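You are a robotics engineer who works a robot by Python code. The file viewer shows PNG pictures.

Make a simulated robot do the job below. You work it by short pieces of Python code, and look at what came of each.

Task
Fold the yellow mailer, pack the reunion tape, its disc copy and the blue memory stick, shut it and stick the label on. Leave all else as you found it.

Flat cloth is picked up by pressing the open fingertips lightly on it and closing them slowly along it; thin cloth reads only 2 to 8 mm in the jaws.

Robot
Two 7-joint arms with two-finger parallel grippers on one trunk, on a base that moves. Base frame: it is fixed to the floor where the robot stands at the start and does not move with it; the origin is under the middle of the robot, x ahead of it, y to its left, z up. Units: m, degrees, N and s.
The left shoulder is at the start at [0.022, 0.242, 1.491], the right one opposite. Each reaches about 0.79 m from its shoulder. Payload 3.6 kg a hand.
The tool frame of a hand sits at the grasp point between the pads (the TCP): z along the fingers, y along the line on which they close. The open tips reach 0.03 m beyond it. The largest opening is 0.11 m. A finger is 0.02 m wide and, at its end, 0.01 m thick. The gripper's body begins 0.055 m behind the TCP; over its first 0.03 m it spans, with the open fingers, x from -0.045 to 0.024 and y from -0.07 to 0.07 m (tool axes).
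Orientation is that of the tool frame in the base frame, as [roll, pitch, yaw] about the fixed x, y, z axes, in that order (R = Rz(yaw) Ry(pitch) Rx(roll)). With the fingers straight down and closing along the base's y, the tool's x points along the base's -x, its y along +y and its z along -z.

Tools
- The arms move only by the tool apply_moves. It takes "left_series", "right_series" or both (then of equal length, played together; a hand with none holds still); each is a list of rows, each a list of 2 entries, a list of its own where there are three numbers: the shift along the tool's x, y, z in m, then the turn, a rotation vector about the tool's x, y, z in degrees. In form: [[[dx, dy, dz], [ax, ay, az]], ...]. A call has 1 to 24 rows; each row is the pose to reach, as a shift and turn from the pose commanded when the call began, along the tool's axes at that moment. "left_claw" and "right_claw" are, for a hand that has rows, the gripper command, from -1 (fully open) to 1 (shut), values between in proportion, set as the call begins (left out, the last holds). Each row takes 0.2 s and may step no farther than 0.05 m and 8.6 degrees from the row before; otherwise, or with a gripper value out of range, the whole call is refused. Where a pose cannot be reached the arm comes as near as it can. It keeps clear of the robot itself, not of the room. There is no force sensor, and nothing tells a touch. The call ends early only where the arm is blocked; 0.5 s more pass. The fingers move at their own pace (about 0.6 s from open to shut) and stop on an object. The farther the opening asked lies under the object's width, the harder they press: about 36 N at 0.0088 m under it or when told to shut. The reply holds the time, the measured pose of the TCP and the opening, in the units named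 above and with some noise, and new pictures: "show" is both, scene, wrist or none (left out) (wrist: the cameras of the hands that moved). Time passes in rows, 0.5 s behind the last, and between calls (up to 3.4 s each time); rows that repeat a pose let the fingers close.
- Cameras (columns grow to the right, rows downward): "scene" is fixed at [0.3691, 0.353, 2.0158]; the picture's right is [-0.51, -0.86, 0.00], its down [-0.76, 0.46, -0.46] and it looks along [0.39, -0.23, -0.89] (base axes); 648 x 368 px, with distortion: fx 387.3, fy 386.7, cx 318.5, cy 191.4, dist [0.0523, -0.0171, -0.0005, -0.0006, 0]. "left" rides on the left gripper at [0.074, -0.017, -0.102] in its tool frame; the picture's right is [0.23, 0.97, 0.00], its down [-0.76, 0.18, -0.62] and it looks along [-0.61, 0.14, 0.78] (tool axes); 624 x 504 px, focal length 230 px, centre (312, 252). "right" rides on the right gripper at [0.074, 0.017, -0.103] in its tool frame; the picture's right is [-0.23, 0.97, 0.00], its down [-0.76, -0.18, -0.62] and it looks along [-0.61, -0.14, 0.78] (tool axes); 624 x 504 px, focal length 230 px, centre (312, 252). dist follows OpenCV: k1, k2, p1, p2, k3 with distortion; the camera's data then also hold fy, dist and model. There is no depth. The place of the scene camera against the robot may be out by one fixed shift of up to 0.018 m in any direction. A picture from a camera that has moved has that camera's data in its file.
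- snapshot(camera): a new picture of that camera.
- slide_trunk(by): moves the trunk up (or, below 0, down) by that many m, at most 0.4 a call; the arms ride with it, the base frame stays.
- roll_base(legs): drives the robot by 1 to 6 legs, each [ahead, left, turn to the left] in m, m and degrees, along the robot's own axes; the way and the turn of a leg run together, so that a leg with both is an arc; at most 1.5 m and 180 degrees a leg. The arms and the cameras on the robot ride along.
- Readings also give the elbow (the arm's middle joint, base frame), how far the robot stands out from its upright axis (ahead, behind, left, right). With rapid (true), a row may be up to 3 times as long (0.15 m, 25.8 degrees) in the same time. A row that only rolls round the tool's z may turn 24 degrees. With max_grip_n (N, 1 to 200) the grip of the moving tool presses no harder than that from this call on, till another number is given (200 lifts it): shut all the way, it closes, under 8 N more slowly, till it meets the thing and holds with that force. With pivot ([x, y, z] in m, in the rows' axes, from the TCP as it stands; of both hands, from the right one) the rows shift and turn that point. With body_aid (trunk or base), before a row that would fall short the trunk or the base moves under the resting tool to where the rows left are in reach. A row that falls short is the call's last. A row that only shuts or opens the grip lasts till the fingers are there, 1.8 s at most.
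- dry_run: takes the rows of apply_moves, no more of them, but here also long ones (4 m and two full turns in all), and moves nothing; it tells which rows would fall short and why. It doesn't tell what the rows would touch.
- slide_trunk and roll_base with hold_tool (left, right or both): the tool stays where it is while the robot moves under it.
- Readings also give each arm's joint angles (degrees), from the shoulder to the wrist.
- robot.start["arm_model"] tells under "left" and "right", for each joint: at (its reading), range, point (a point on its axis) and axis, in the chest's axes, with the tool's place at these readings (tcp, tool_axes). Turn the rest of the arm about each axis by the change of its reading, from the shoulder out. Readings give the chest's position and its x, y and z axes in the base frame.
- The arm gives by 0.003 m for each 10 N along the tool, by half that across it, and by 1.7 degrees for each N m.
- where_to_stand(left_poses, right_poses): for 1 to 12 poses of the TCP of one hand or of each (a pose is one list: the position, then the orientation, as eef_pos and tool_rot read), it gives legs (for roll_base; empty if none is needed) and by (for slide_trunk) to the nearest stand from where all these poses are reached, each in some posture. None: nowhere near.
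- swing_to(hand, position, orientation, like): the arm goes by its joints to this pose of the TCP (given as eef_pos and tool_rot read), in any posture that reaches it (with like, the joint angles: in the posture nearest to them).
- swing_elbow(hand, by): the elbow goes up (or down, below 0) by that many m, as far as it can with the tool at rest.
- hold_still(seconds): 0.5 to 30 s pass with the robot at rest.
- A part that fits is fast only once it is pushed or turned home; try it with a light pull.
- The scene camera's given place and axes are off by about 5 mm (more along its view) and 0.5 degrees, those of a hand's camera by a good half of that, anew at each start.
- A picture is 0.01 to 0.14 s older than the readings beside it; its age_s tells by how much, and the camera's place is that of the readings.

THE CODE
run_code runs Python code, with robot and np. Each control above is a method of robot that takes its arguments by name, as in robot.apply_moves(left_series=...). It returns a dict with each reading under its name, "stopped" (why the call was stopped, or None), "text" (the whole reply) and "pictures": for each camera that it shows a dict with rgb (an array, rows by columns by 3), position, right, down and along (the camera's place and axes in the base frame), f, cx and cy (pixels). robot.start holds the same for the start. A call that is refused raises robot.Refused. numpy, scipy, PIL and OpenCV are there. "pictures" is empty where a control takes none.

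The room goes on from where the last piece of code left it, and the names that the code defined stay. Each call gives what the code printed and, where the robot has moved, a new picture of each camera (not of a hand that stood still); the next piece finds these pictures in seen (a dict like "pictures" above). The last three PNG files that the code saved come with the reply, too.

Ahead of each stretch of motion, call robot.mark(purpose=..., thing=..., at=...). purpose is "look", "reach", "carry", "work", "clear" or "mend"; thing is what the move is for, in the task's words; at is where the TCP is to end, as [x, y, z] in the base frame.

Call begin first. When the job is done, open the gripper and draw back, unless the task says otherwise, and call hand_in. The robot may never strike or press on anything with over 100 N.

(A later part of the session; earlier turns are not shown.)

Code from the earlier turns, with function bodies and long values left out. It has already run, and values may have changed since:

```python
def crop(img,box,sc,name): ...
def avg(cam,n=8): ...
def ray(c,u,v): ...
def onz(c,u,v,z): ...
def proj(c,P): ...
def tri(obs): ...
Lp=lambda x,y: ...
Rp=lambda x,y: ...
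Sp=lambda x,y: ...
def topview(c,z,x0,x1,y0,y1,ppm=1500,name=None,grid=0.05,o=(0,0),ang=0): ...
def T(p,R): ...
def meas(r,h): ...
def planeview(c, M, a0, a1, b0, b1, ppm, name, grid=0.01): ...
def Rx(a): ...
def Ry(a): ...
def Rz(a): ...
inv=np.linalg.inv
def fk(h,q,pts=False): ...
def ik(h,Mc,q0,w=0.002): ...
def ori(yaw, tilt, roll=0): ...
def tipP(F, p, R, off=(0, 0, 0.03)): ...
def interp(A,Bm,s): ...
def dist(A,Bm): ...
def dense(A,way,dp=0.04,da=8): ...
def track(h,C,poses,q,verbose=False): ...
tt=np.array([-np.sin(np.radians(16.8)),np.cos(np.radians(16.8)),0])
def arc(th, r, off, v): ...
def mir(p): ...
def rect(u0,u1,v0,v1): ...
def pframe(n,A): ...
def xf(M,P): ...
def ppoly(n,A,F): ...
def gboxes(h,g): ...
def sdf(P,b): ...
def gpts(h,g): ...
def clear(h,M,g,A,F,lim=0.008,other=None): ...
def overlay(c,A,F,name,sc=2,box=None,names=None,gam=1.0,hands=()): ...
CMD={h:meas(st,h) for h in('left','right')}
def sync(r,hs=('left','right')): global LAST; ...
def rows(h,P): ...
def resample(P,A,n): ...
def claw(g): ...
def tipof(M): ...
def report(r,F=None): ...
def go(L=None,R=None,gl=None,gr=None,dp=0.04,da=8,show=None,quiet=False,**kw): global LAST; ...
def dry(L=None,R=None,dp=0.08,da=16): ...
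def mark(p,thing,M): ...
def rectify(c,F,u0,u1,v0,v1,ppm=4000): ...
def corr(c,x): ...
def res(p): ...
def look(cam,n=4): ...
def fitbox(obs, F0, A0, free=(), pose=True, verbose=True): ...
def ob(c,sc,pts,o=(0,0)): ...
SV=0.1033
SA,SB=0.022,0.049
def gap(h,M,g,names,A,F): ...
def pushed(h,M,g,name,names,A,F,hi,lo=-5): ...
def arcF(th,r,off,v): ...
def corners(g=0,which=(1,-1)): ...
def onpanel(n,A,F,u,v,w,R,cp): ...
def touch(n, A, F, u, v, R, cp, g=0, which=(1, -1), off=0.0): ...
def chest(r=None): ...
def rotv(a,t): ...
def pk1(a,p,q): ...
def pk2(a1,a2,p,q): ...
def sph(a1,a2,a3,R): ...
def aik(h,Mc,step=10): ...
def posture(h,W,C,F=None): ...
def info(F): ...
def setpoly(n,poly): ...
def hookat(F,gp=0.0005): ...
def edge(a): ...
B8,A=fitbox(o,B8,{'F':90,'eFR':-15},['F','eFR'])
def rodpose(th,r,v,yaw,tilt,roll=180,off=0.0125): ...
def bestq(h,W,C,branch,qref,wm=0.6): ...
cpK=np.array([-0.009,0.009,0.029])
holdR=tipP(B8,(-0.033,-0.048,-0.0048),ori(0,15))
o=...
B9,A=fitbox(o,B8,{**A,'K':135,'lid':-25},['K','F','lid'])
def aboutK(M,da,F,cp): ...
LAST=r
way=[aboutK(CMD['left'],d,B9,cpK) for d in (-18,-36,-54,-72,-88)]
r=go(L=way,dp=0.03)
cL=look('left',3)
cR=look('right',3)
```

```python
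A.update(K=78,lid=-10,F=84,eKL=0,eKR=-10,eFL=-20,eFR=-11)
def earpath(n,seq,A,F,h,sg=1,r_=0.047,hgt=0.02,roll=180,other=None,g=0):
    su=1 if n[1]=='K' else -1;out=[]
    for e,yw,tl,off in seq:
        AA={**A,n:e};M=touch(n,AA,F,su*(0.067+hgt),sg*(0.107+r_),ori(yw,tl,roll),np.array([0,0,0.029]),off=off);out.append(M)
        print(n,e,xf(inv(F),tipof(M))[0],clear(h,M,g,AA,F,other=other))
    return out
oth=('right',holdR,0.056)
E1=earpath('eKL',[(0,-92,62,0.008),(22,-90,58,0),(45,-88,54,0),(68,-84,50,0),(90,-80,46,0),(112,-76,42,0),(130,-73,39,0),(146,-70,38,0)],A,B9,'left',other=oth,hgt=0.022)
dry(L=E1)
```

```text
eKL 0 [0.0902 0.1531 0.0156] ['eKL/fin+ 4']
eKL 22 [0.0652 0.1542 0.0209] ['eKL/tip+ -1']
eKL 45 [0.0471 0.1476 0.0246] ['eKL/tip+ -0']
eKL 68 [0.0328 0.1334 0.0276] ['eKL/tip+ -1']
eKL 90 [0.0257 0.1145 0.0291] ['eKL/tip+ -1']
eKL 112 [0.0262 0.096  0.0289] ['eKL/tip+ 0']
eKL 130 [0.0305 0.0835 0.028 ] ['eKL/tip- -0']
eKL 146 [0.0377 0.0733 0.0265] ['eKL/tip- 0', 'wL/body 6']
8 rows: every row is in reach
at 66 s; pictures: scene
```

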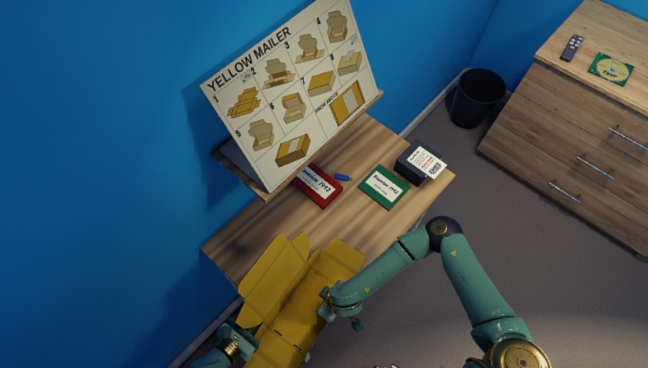

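```python
way=[tipP(B9,(0.104,0.135,0.04),ori(-91,66,180)),tipP(B9,(0.101,0.152,0.02),ori(-92,62,180))]
mark('reach','yellow mailer back left ear',way[-1])
r=go(L=way,dp=0.035)
cL=look('left',3);cR=look('right',3)
overlay(cL,A,B9,'a.png',2,gam=0.7)
```

```text
left tip [0.0982 0.154  0.0181] err mm [-2.8  2.  -1.9] deg 0.3 w 0.0 q [  77.   59. -113.   94.   -5.   28. -132.] elb t 0.61 z 1.12
right tip [-0.0333 -0.0505  0.0014] err mm [-1.2  1.2  6.2] deg 0.1 w 0.0547 q [  87.   24. -112.  111. -147.   78. -124.] elb t -0.22 z 1.13
t 68.0 stopped None
at 68 s; pictures: scene, left, a.png
```

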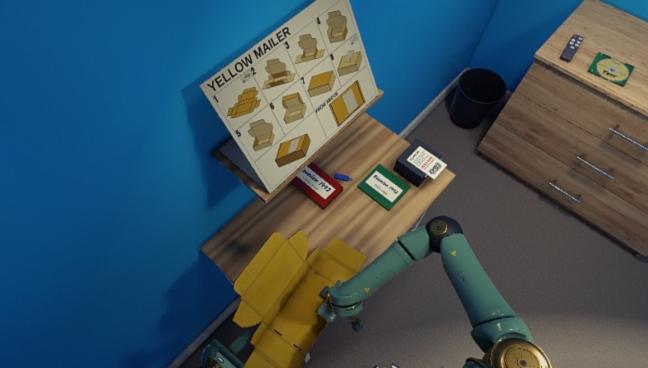

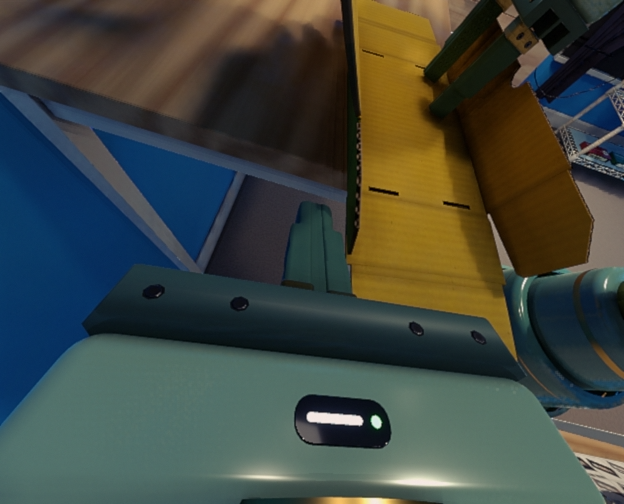

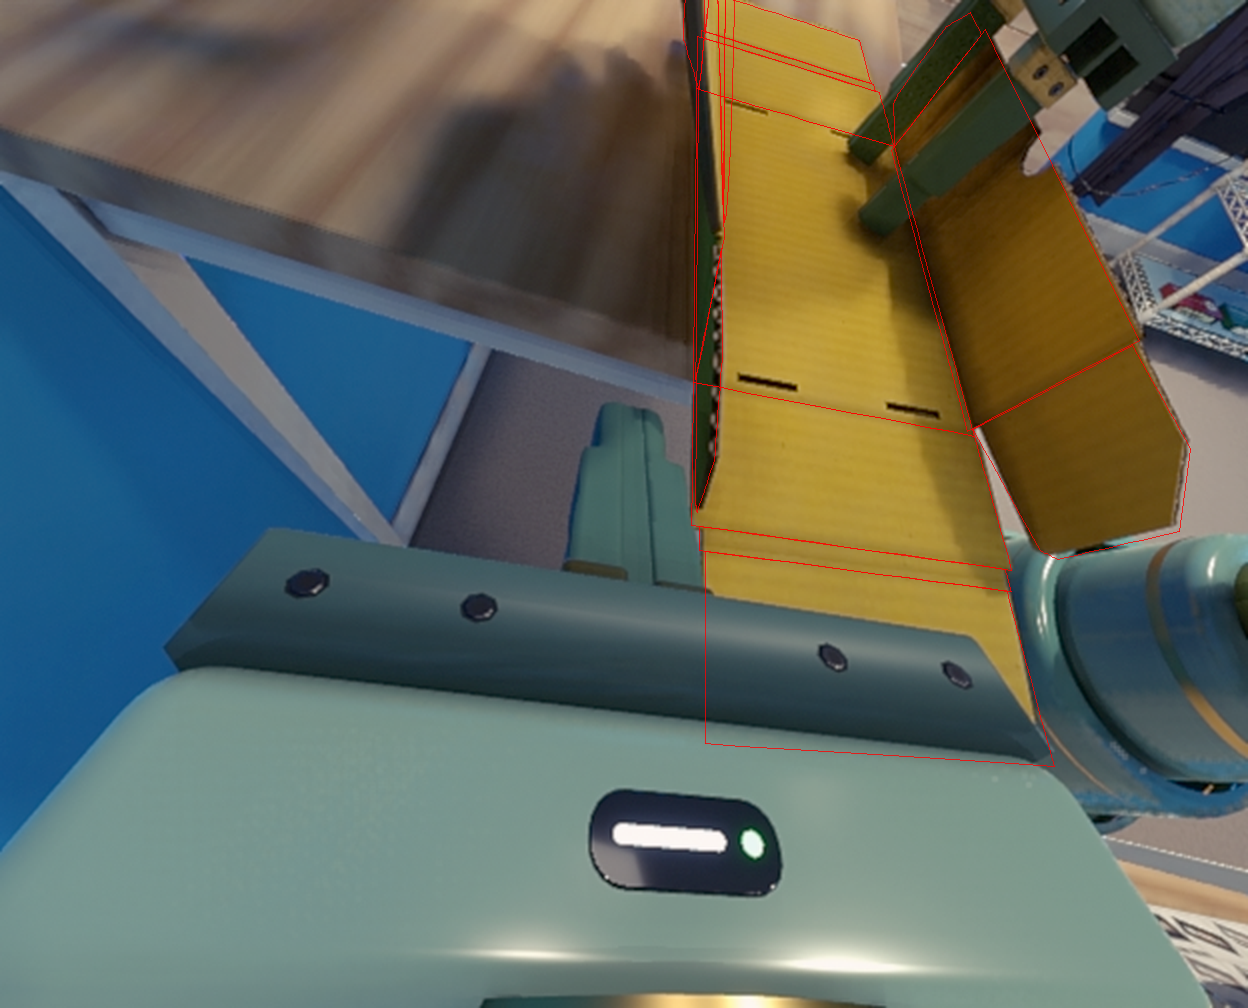

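```python
CMD['left'][:3,3]+=B9[:3,:3]@np.array([-0.003,0.0015,-0.0017])
mark('work','yellow mailer back left ear',E1[-1])
r=go(L=E1[1:],dp=0.035)
cL=look('left',3)
overlay(cL,{**A,'eKL':146},B9,'a.png',2,gam=0.7)
```

```text
left tip [0.0382 0.0716 0.0275] err mm [ 0.5 -1.6  1. ] deg 0.3 w 0.0 q [  98.   38. -129.  120.   34.  -39.  -98.] elb t 0.52 z 1.17
right tip [-0.0332 -0.0506  0.0014] err mm [-1.   1.1  6.2] deg 0.2 w 0.0547 q [  88.   24. -112.  111. -147.   78. -124.] elb t -0.23 z 1.13
t 69.8 stopped None
at 70 s; pictures: scene, left, a.png
```

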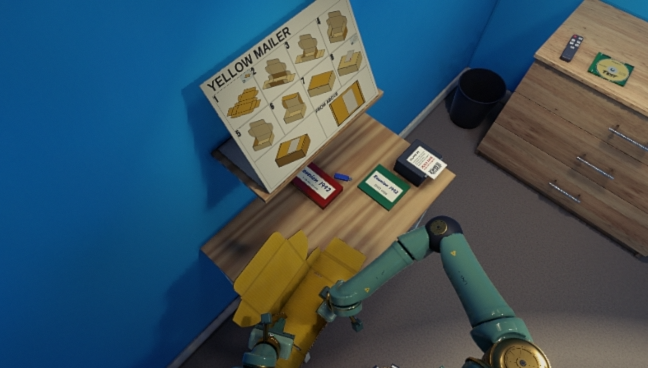

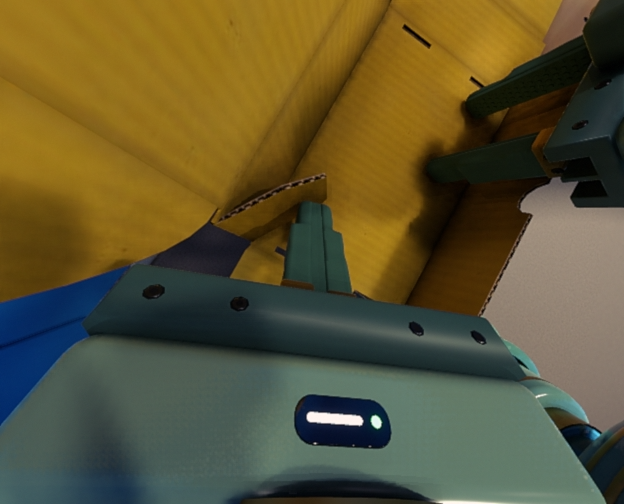

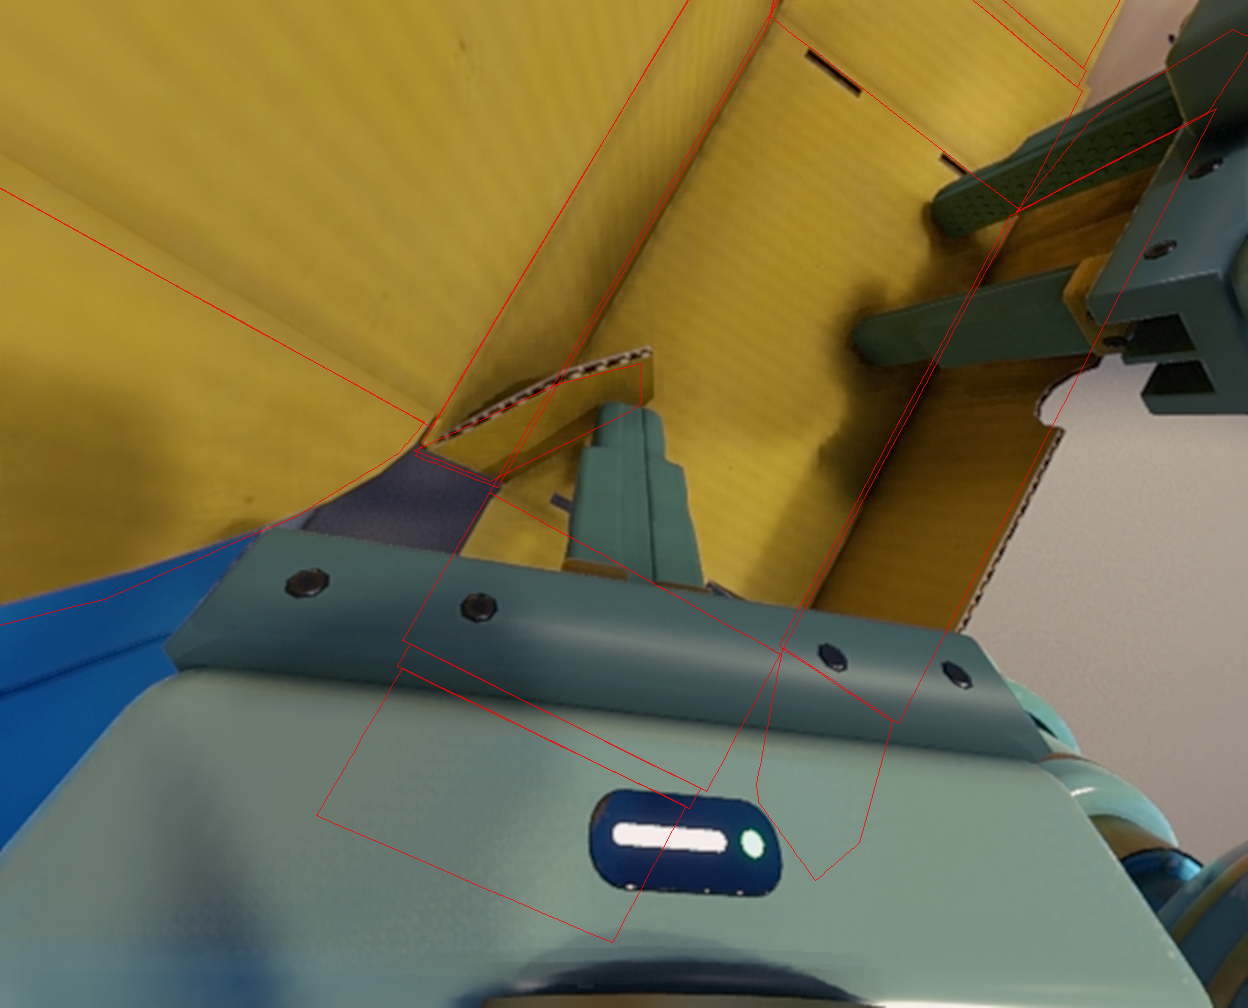

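```python
A['eKL']=78
E2seq=[(-18,-62,38,0.010),(5,-64,40,0),(30,-68,42,0),(55,-74,42,0),(80,-82,42,0),(105,-88,40,0),(126,-93,37,0),(145,-96,34,0)]
holdR2=tipP(B9,(-0.025,-0.078,-0.002),ori(55,20,55))
oth=('right',holdR2,0.0)
E2=earpath('eFL',E2seq,A,B9,'left',other=oth,hgt=0.022,roll=215)
def Apose(v,w,tilt,g,F,sg=1,u=0.0):
    # inner finger's inner tip corner at (v,w)
    R=ori(-90*sg,tilt,270 if sg>0 else 90);return tipP(F,(u,sg*v,w),R,(0,-sg*g/2,0.029))
SP=[Apose(*a,0.05,B9) for a in [(0.222,-0.018,75),(0.2046,0.052,75),(0.155,0.093,70),(0.107,0.101,62),(0.072,0.09,48),(0.062,0.064,27),(0.063,0.03,5)]]
def elbowt(h,W,CC,branch=None):
    sol,d=aik(h,inv(CC)@W)
    if not sol: return 'd %.2f none'%d
    E=np.array([xf(CC,x[2])[0] for x in sol]);return 'd %.2f tmax %.2f'%(d,(E@tt).max())
C=chest()
for up,back,right in [(0,0,0),(0.11,0,0),(0.11,0,0.08),(0.07,0.04,0.09),(0,0.08,0.08)]:
    CC=T(Rz(2.3)@np.array([-back-0.26*up,-right,up]),np.eye(3))@C@T([0,0,0],Ry(-40*up));print(up,back,right)
    print('  ',[elbowt('left',W,CC) for W in (E2[0],E2[3],E2[-1],SP[0],SP[1],SP[2],SP[4],SP[6])]);print('  ',posture('right',holdR2,CC))
```

```text
eFL -18 [-0.1046  0.1442  0.0159] ['eFL/fin- 6']
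eFL 5 [-0.075   0.1541  0.019 ] ['eFL/tip- -1']
eFL 30 [-0.0542  0.152   0.0212] ['eFL/tip- -1']
eFL 55 [-0.0368  0.1419  0.023 ] ['eFL/tip- -1']
eFL 80 [-0.0249  0.1244  0.0243] ['eFL/tip- -1']
eFL 105 [-0.0219  0.1027  0.0246] ['eFL/tip- -1']
eFL 126 [-0.0264  0.0858  0.0241] ['eFL/tip+ -1']
eFL 145 [-0.0336  0.0743  0.0233] ['eFL/tip+ -1']
0 0 0
   ['d 0.24 none', 'd 0.28 tmax 0.64', 'd 0.34 tmax 0.57', 'd 0.46 tmax 0.66', 'd 0.40 tmax 0.68', 'd 0.35 tmax 0.68', 'd 0.33 tmax 0.62', 'd 0.39 tmax 0.48']
   d 0.42 | + elb z 0.90-1.23 best mg 31 [91, 33, -116, 104, -116, 50, -140] | - elb z 0.90-1.23 best mg 40 [83, 36, -104, 104, 89, -60, 66]
0.11 0 0
   ['d 0.35 tmax 0.61', 'd 0.38 tmax 0.61', 'd 0.43 tmax 0.54', 'd 0.57 tmax 0.58', 'd 0.51 tmax 0.63', 'd 0.45 tmax 0.64', 'd 0.42 tmax 0.59', 'd 0.46 tmax 0.47']
   d 0.50 | + elb z 1.01-1.25 best mg 21 [75, 24, -119, 80, -107, 38, -151] | - elb z 1.01-1.25 best mg 51 [55, 28, -86, 80, 82, -61, 47]
0.11 0 0.08
   ['d 0.34 tmax 0.58', 'd 0.39 tmax 0.58', 'd 0.43 tmax 0.52', 'd 0.59 tmax 0.49', 'd 0.53 tmax 0.56', 'd 0.48 tmax 0.58', 'd 0.42 tmax 0.55', 'd 0.45 tmax 0.45']
   d 0.52 | + elb z 1.02-1.23 best mg 26 [72, 13, -116, 73, -111, 42, -146] | - elb z 1.02-1.23 best mg 39 [55, 16, -86, 73, 79, -63, 54]
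0.07 0.04 0.09
   ['d 0.32 tmax 0.59', 'd 0.38 tmax 0.58', 'd 0.42 tmax 0.52', 'd 0.58 tmax 0.52', 'd 0.52 tmax 0.57', 'd 0.47 tmax 0.58', 'd 0.42 tmax 0.55', 'd 0.45 tmax 0.45']
   d 0.52 | + elb z 1.00-1.22 best mg 22 [83, 8, -123, 71, -95, 40, -150] | - elb z 1.00-1.22 best mg 37 [67, 14, -95, 71, 89, -61, 54]
0 0.08 0.08
   ['d 0.28 tmax 0.60', 'd 0.35 tmax 0.60', 'd 0.41 tmax 0.53', 'd 0.53 tmax 0.58', 'd 0.48 tmax 0.61', 'd 0.44 tmax 0.61', 'd 0.41 tmax 0.57', 'd 0.44 tmax 0.46']
   d 0.51 | + elb z 0.94-1.22 best mg 18 [95, 12, -120, 76, -91, 46, -154] | - elb z 0.94-1.22 best mg 40 [77, 17, -92, 76, 97, -69, 57]
at 70 s; pictures: none, as the robot has not moved
```

```python
r=robot.hold_still(seconds=3.5)
way=[E1[5],E1[4],E1[3],tipP(B9,(0.005,0.175,0.035),ori(-76,48,195))]
mark('clear','yellow mailer back left ear',way[-1])
r=go(L=way,dp=0.035,quiet=True)
holdR2=tipP(B9,(-0.022,-0.078,-0.001),ori(55,20,67))
mark('reach','yellow mailer base',holdR2)
r=go(R=[tipP(B9,(-0.031,-0.052,0.014),ori(10,15,12)),tipP(B9,(-0.022,-0.076,0.018),ori(55,20,67))],gr=0.0,dp=0.03,quiet=True)
r=robot.slide_trunk(by=0.095,hold_tool='both');print(r['stopped']);report(r);sync(r)
cL=look('left',3);cR=look('right',3)
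overlay(cL,A,B9,'a.png',2,gam=0.7);overlay(cR,A,B9,'b.png',2,gam=0.7)
```

```text
None
left tip [0.0078 0.1732 0.0349] err mm [ 2.8 -1.8 -0.1] deg 0.1 w 0.0 q [  64.   58. -116.  110.  -16.  -15. -112.] elb t 0.62 z 1.18
right tip [-0.0236 -0.0755  0.0178] err mm [-1.6  0.5 -0.2] deg 0.3 w 0.0001 q [  69.   30. -103.   88. -122.   54. -141.] elb t -0.24 z 1.16
t 78.7 stopped None
at 79 s; pictures: scene, right, left, a.png, b.png
```

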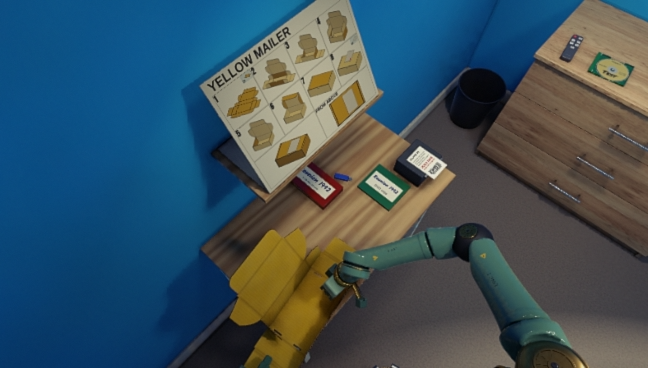

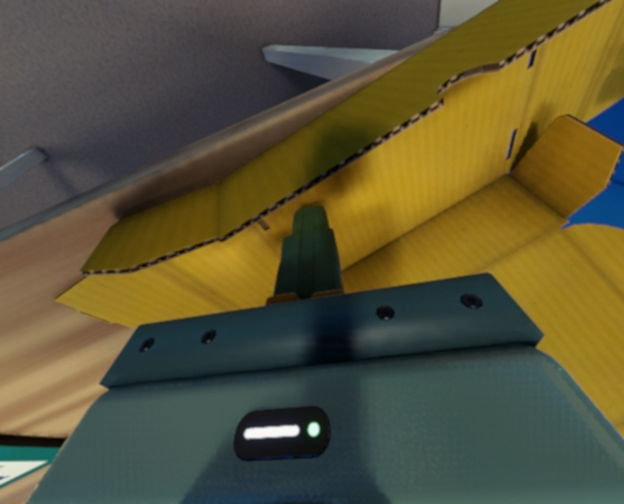

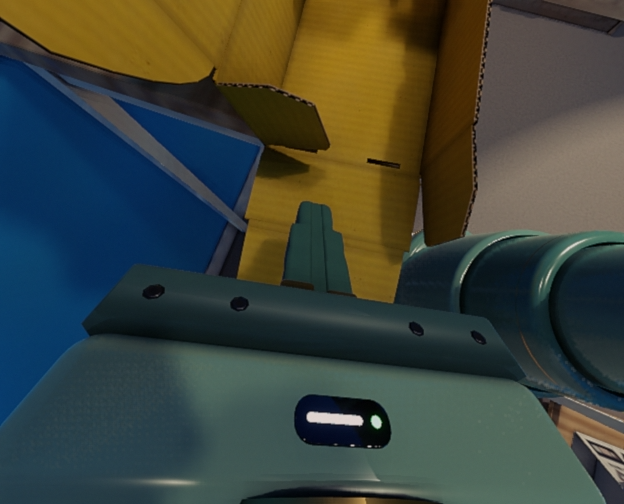

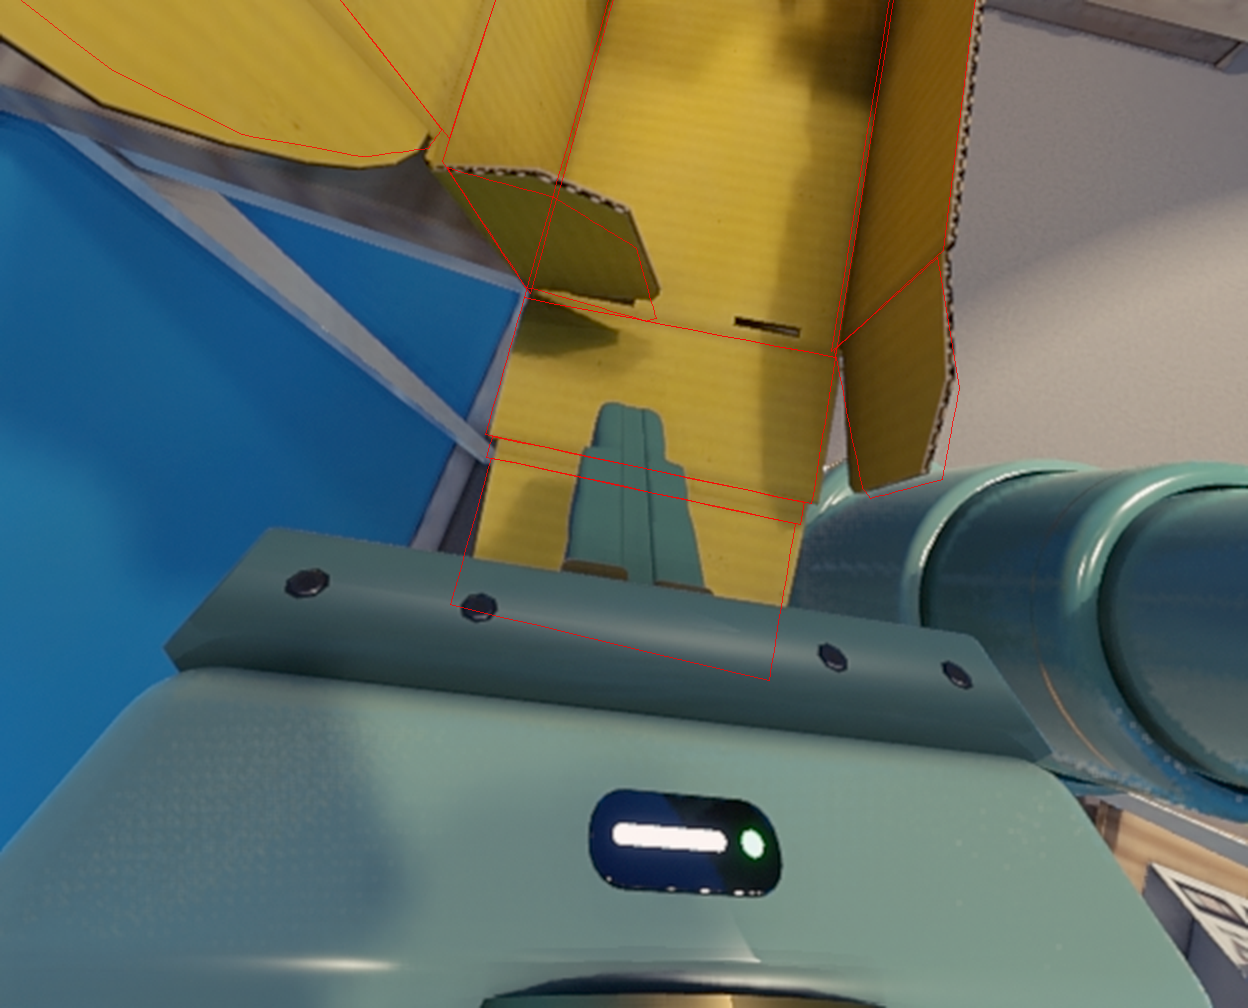

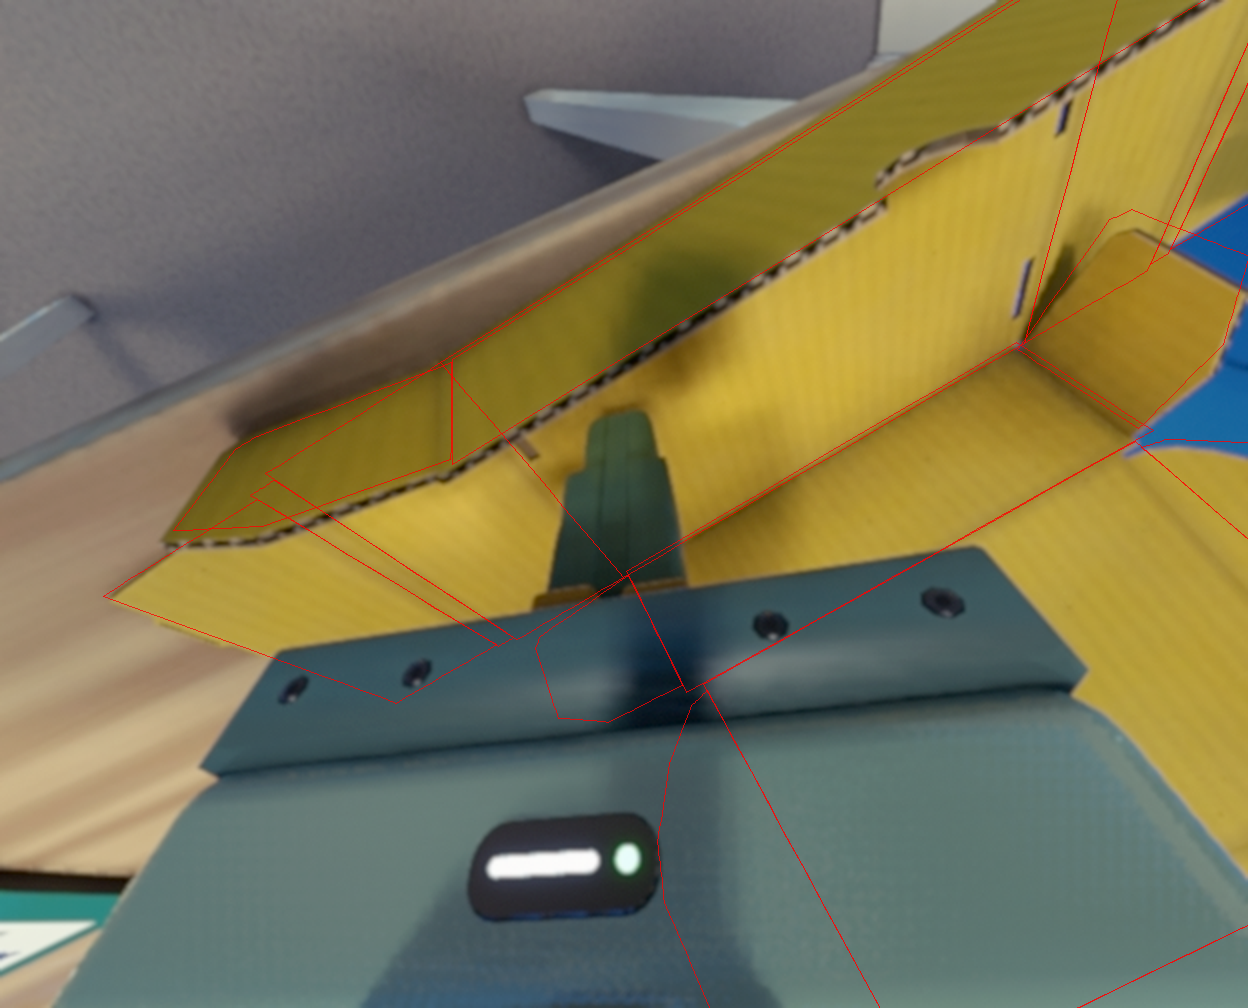

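```python
A.update(K=74,eKL=84,eFL=-14)
E2seq=[(-14,-62,38,0.010),(5,-64,40,0),(30,-68,42,0),(55,-74,42,0),(80,-82,42,0),(105,-88,40,0),(126,-93,37,0),(144,-96,34,0)]
E2=earpath('eFL',E2seq,A,B9,'left',other=('right',holdR2,0.0),hgt=0.02,roll=215)
app=[tipP(B9,(-0.05,0.192,0.032),ori(-70,43,205)),tipP(B9,(-0.098,0.188,0.028),ori(-64,39,213)),E2[0]]
for M in dense(CMD['left'],app,0.015): 
    c=clear('left',M,0,A,B9,lim=0.005)
    if c: print(xf(inv(B9),tipof(M)),c)
dry(L=app+E2[1:])
```

```text
eFL -14 [-0.1014  0.1467  0.0142] ['eFL/fin- 7']
eFL 5 [-0.0748  0.1541  0.017 ] ['eFL/tip- -2']
eFL 30 [-0.054   0.152   0.0192] ['eFL/tip- -1']
eFL 55 [-0.0366  0.1419  0.021 ] ['eFL/tip- -1']
eFL 80 [-0.0247  0.1244  0.0223] ['eFL/tip- -0']
eFL 105 [-0.0216  0.1027  0.0226] ['eFL/tip- -1']
eFL 126 [-0.0262  0.0858  0.0221] ['eFL/tip+ -1']
eFL 144 [-0.0329  0.0748  0.0214] ['eFL/tip+ -1']
[[-0.0991  0.1742  0.0234]] ['eFL/tip- 4']
[[-0.1003  0.1605  0.0188]] ['eFL/tip- 4']
10 rows: every row is in reach
at 79 s; pictures: scene
```

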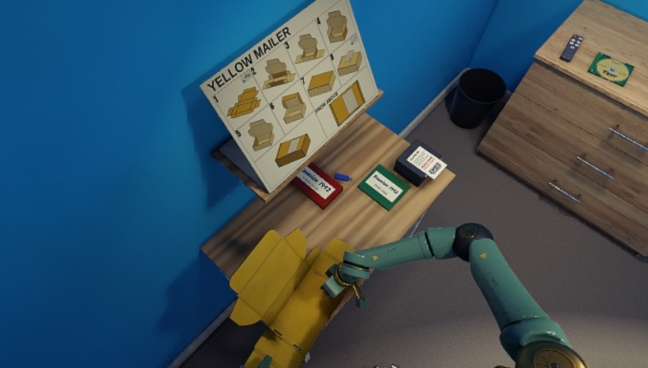

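```python
app=[tipP(B9,(-0.055,0.194,0.032),ori(-70,43,205)),tipP(B9,(-0.104,0.190,0.028),ori(-64,39,213)),tipP(B9,(-0.104,0.152,0.018),ori(-62,38,215))]
holdR2=tipP(B9,(-0.022,-0.078,-0.002),ori(55,20,67))
mark('reach','yellow mailer front left ear',app[-1])
r=go(L=app,R=[holdR2],dp=0.035)
mark('work','yellow mailer front left ear',E2[-1])
r=go(L=E2[1:],dp=0.035)
cL=look('left',3);cR=look('right',3)
overlay(cL,{**A,'eFL':144},B9,'a.png',2,gam=0.7);overlay(cR,{**A,'eFL':144},B9,'b.png',2,gam=0.7)
```

```text
left tip [-0.1064  0.151   0.0208] err mm [-2.4 -1.   2.8] deg 0.3 w 0.0 q [  58.   45. -122.  126.    6.  -66. -115.] elb t 0.57 z 1.13
right tip [-0.0212 -0.0763  0.0018] err mm [0.8 1.7 3.8] deg 0.6 w 0.0001 q [  67.   29. -102.   85. -121.   51. -143.] elb t -0.24 z 1.15
t 80.9 stopped None
left tip [-0.0343  0.0751  0.0232] err mm [-1.4  0.3  1.9] deg 0.1 w 0.0 q [  91.   23. -144.  104.    7.  -15. -133.] elb t 0.45 z 1.24
right tip [-0.0217 -0.0784  0.0008] err mm [ 0.3 -0.4  2.8] deg 0.3 w 0.0001 q [  67.   29. -102.   85. -121.   51. -143.] elb t -0.23 z 1.15
t 83.3 stopped None
at 83 s; pictures: scene, right, left, a.png, b.png
```

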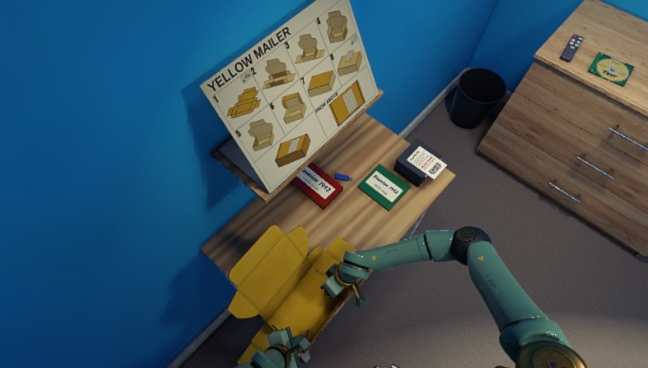

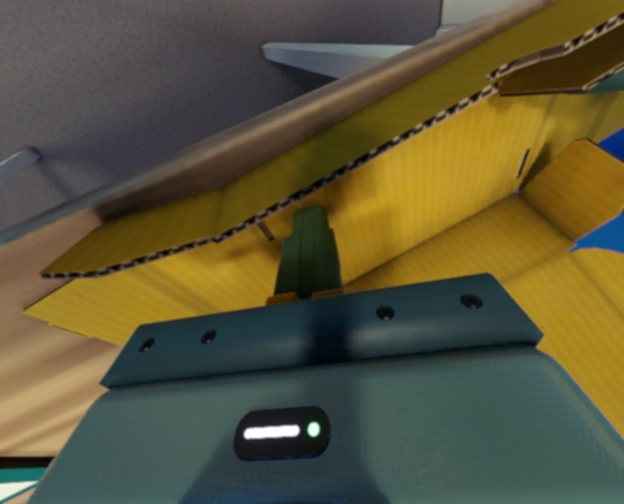

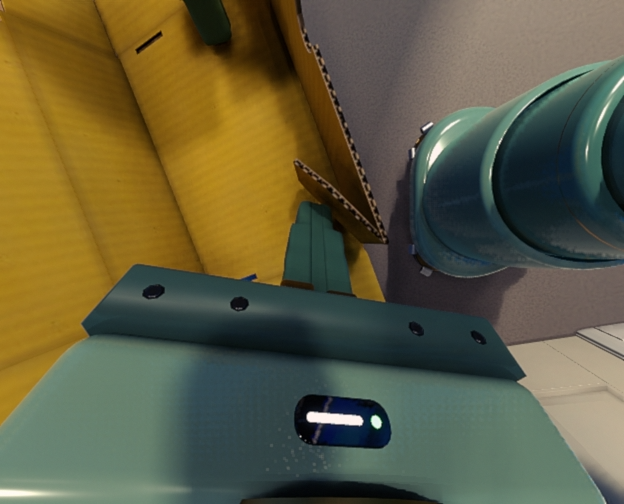

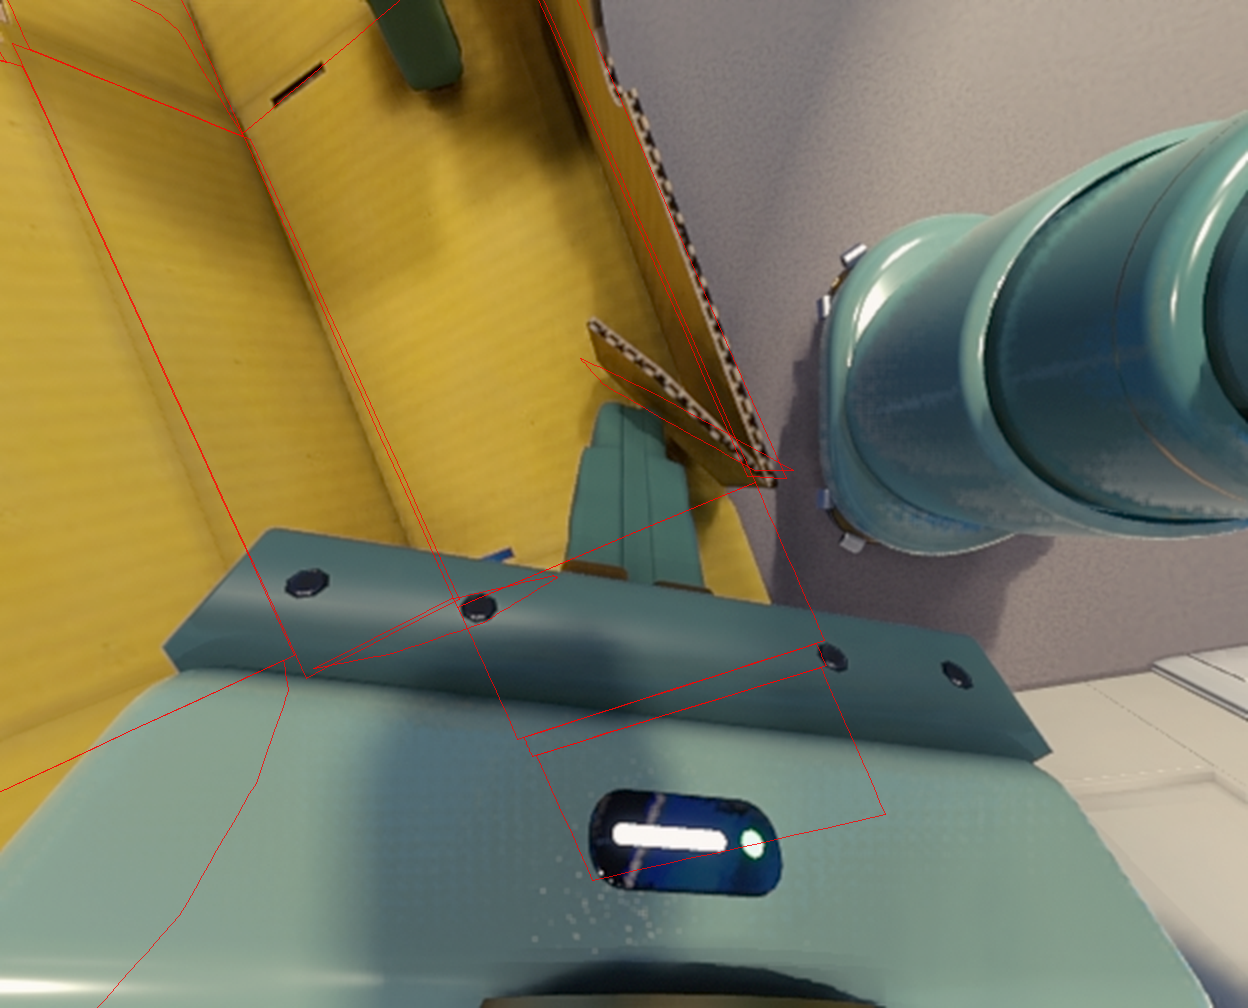

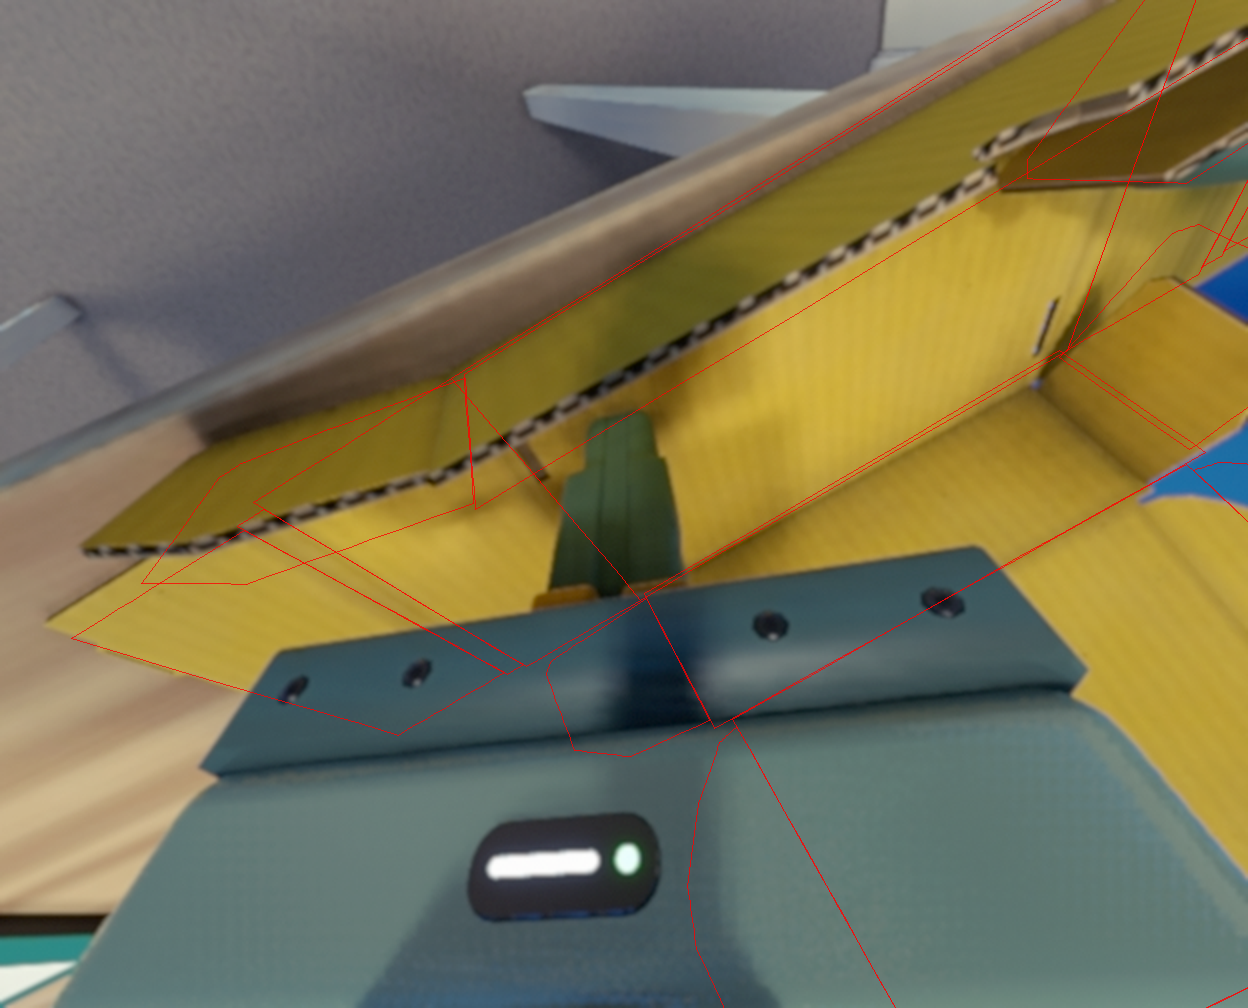

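```python
r=robot.hold_still(seconds=1.5)
Bx=B9@T([-0.022,-0.078,0],Rz(-3))@T([0.022,0.078,0],np.eye(3))
G=Bx@inv(B9)
way=[G@E2[6],G@E2[5],G@E2[4],tipP(Bx,(-0.02,0.165,0.035),ori(-88,46,235)),tipP(Bx,(-0.005,0.215,0.05),ori(-90,52,260))]
mark('clear','yellow mailer front left ear',way[-1])
r=go(L=way,dp=0.035)
cL=look('left',3);cR=look('right',3)
A.update(eFL=84,F=80)
overlay(cL,A,Bx,'a.png',2,gam=0.7);overlay(cR,A,Bx,'b.png',2,gam=0.7)
```

```text
left tip [0.011  0.2107 0.0522] err mm [ 0.7 -3.   2.2] deg 0.1 w 0.0 q [  44.   66.  -86.  103.  -56.   23. -173.] elb t 0.66 z 1.17
right tip [-0.0218 -0.0784  0.0008] err mm [ 0.2 -0.4  2.8] deg 0.3 w 0.0001 q [  67.   29. -102.   84. -121.   51. -143.] elb t -0.23 z 1.15
t 88.3 stopped None
at 88 s; pictures: scene, left, a.png, b.png
```

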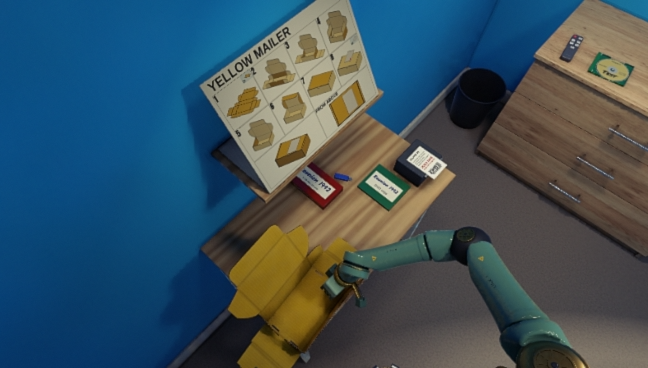

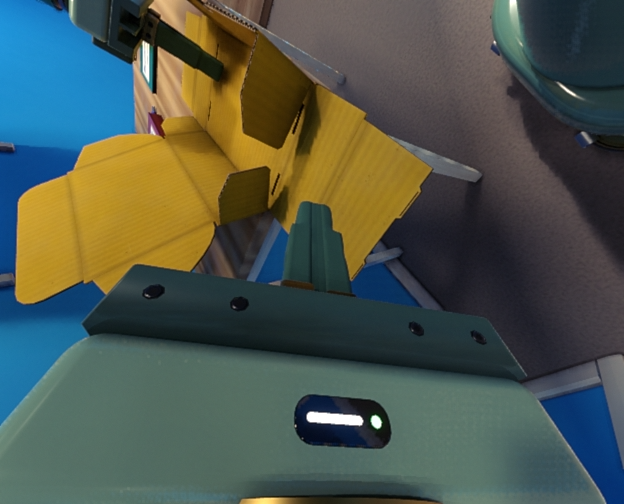

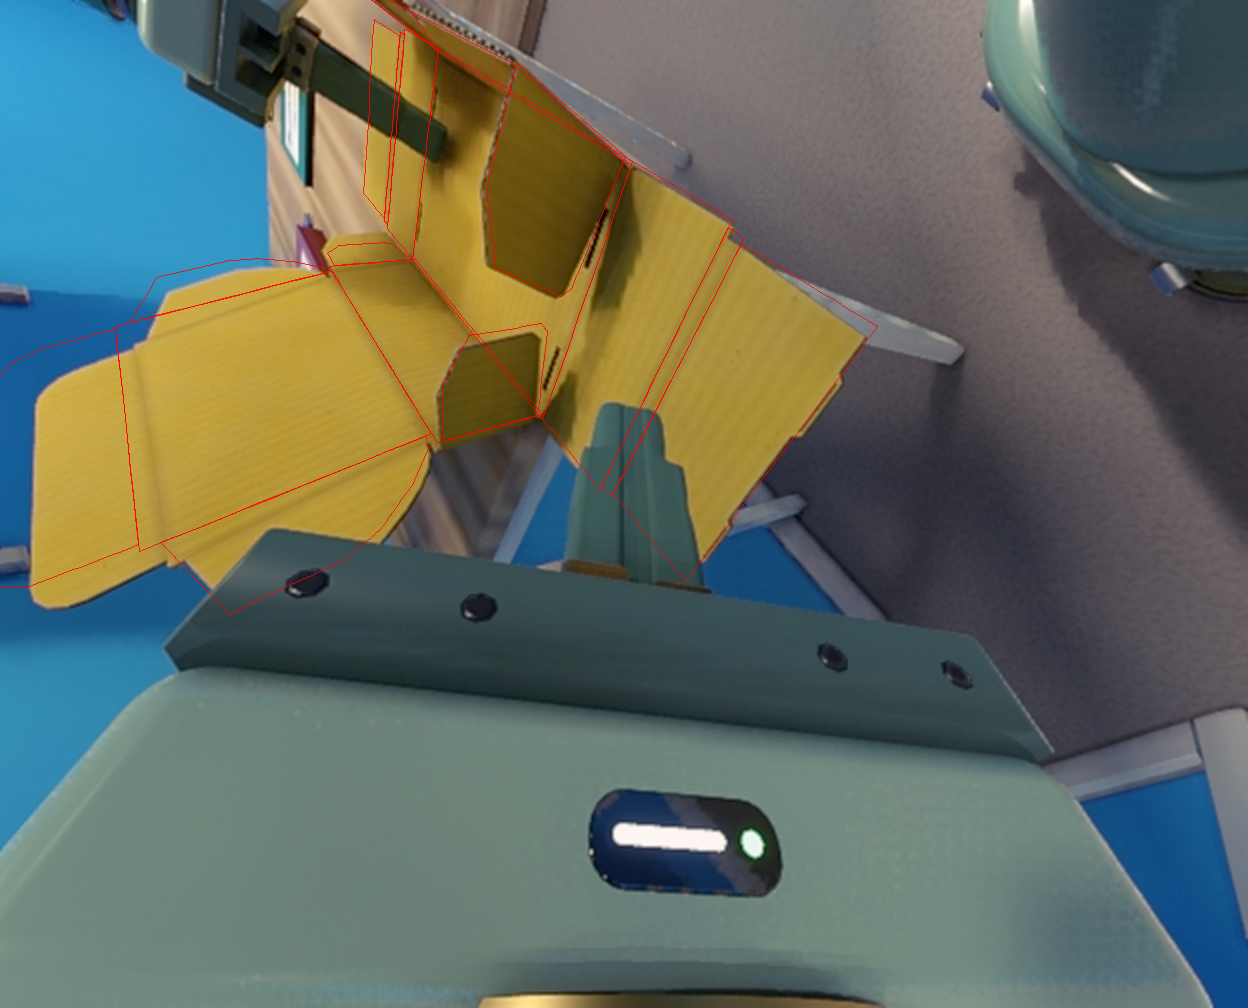

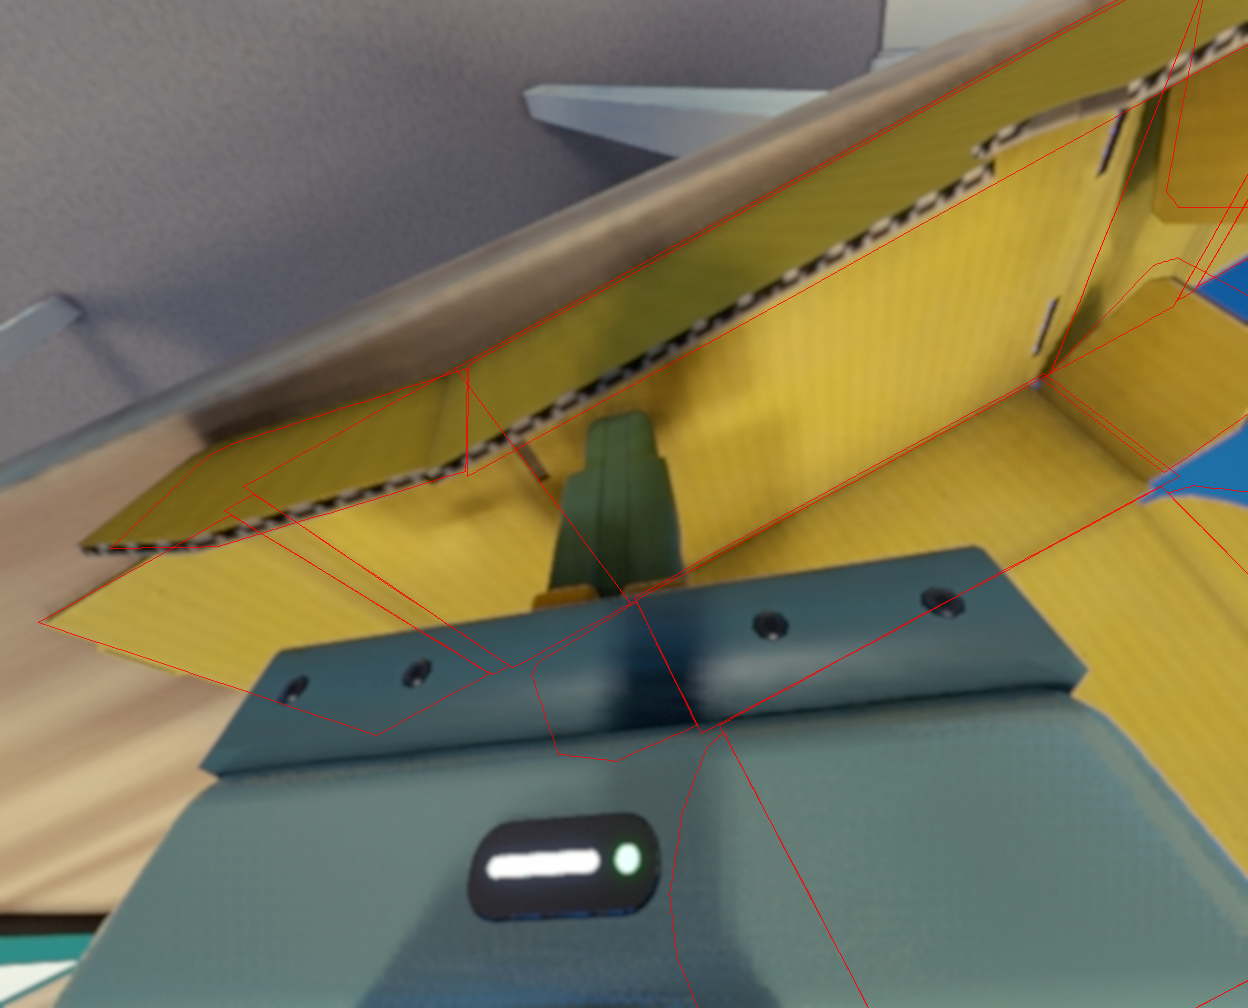

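```python
o=ob(cL,2,[(606,210,'base',-SB,SV),(587,267,'base',-SA,SV),(558,348,'base',SA,SV),(544,389,'base',SB,SV),(866,340,'iL',-.060,.241),(487,263,'eFL',-.110,.170),(484,186,'eFL',-.1235,.146),(516,63,'eFL',-.1265,.107),(459,349,'eKL',.110,.170),(440,391,'eKL',.1235,.146),(328,272,'K',.13,-.1),(430,440,'K',.13,.1),(134,347,'lid',.262,-.097),(166,562,'lid',.262,.097)])+ob(cR,2,[(1121,112,'base',-SB,SV),(1101,174,'base',-SA,SV),(1054,299,'base',SA,SV),(1036,354,'base',SB,SV),(545,480,'base',-SA,-SV),(47,622,'iR',-.060,-.241),(990,178,'F',-.1285,-.010),(1130,103,'F',-.1285,.010),(436,482,'F',-.1285,-.107),(1140,503,'K',.13,.1),(1040,383,'base',.068,.108)])
B10,A=fitbox(o,Bx,A,['F','K','lid','eFL','eKL']);BOX=B10;info(B10)
C=chest();q0=np.array(LAST['left_joint angles'])
def Apose(v,w,tilt,g,F,sg=1,u=0.0,roll=90):
    R=ori(-90*sg,tilt,roll);s=np.sign((R@[0,1,0])@np.array([0,-sg*np.cos(np.radians(tilt)),np.sin(np.radians(tilt))]))
    return tipP(F,(u,sg*v,w),R,(0,s*g/2,0.029))
pts=[(0.255,0.02,62),(0.222,-0.018,66),(0.2046,0.052,70),(0.155,0.093,68),(0.107,0.101,62),(0.072,0.09,48),(0.062,0.064,27),(0.063,0.03,5)]
for roll in(90,270):
    print('roll',roll)
    for a in pts: print(a,posture('left',Apose(*a,0.05,B10,roll=roll),C))
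```

```text
shift [ 0.0042 -0.0051 -0.3657] {'F': 75.4, 'K': 72.0, 'lid': -13.4, 'eFL': 79.0, 'eKL': 81.1} res [ -3.3  -0.3  -3.5   0.3  -2.3  -0.3  -2.3  -0.  -10.2   0.3   0.3   1.7  -1.9   0.   -1.7  -0.6   0.9  -0.5  -1.7   0.9   1.2   1.4  -1.1  -0.6   0.5   0.2
  -0.3  -0.6   9.7 -16.8   0.4   4.7   1.4   3.8   0.    4.5   2.    2.6   0.7   7.1   6.   -3.1  -4.6   1.9  -0.1  -0.1   0.4  -0.8  -3.7   4.4]
yaw 20.6 centre in table frame [ 0.0823 -0.1018  0.0013]
roll 90
(0.255, 0.02, 62) d 0.50 | + elb z 0.98-1.18 best mg 66 [4, 47, -29, 78, -73, 61, -34] | - elb z 0.98-1.18 best mg 23 [60, 56, -124, 78, -141, -49, 125]
(0.222, -0.018, 66) d 0.54 | + elb z 0.98-1.13 best mg 62 [10, 39, -35, 64, -69, 64, -45] | - elb z 0.98-1.13 best mg 25 [49, 46, -115, 64, -139, -55, 127]
(0.2046, 0.052, 70) d 0.50 | + elb z 0.98-1.18 best mg 63 [7, 45, -33, 81, -66, 58, -35] | - elb z 0.98-1.18 best mg 22 [62, 53, -125, 81, -132, -51, 120]
(0.155, 0.093, 68) d 0.46 | + elb z 0.98-1.21 best mg 51 [2, 34, -17, 93, -96, 64, -13] | - elb z 0.98-1.21 best mg 27 [1, 7, 12, 93, 107, -102, -145]
(0.107, 0.101, 62) d 0.44 | + elb z 0.98-1.23 best mg 46 [5, 26, -16, 98, -118, 70, 1] | - elb z 0.98-1.23 best mg 34 [3, 12, -1, 98, 96, -89, -138]
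(0.072, 0.09, 48) d 0.42 | + elb z 0.98-1.26 best mg 42 [29, 41, -53, 102, -122, 50, 39] | - elb z 0.98-1.26 best mg 42 [12, 24, -24, 102, 82, -77, -118]
(0.062, 0.064, 27) d 0.43 | + elb z 0.98-1.27 best mg 38 [75, 37, -109, 100, -125, 43, 79] | - elb z 0.98-1.27 best mg 44 [26, 24, -41, 100, 73, -92, -93]
(0.063, 0.03, 5) d 0.47 | + elb z 1.00-1.27 best mg 33 [79, 22, -114, 90, -124, 65, 76] | - elb z 1.00-1.27 best mg 48 [65, 25, -94, 90, 86, -82, -69]
roll 270
(0.255, 0.02, 62) d 0.50 | + elb z 0.98-1.18 best mg 52 [39, 60, -90, 78, -16, 45, 120] | - elb z 0.98-1.18 best mg 47 [-2, 24, 7, 78, 116, -92, 18]
(0.222, -0.018, 66) d 0.54 | + elb z 0.98-1.13 best mg 59 [35, 48, -87, 64, -15, 52, 113] | - elb z 0.98-1.13 best mg 42 [4, 19, 3, 64, 118, -89, 6]
(0.2046, 0.052, 70) d 0.50 | + elb z 0.98-1.18 best mg 55 [42, 57, -92, 81, -6, 46, 114] | - elb z 0.98-1.18 best mg 44 [-1, 21, 3, 81, 120, -89, 18]
(0.155, 0.093, 68) d 0.46 | + elb z 0.98-1.21 best mg 46 [53, 57, -101, 93, 1, 31, 120] | - elb z 0.98-1.21 best mg 49 [1, 28, -9, 93, 115, -73, 26]
(0.107, 0.101, 62) d 0.44 | + elb z 0.98-1.23 best mg 35 [61, 53, -106, 98, -2, 16, 137] | - elb z 0.98-1.23 best mg 46 [5, 26, -16, 98, 100, -70, 40]
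(0.072, 0.09, 48) d 0.42 | + elb z 0.99-1.26 best mg 42 [48, 47, -80, 102, -111, 32, -129] | - elb z 0.98-1.26 best mg 42 [12, 24, -24, 102, 82, -77, 62]
(0.062, 0.064, 27) d 0.43 | + elb z 0.99-1.27 best mg 38 [74, 37, -109, 100, -125, 43, -100] | - elb z 0.98-1.27 best mg 44 [25, 24, -41, 100, 73, -92, 87]
(0.063, 0.03, 5) d 0.47 | + elb z 1.00-1.27 best mg 33 [79, 22, -114, 90, -124, 65, -104] | - elb z 1.00-1.27 best mg 48 [65, 25, -94, 90, 86, -82, 111]
at 88 s; pictures: none, as the robot has not moved
```

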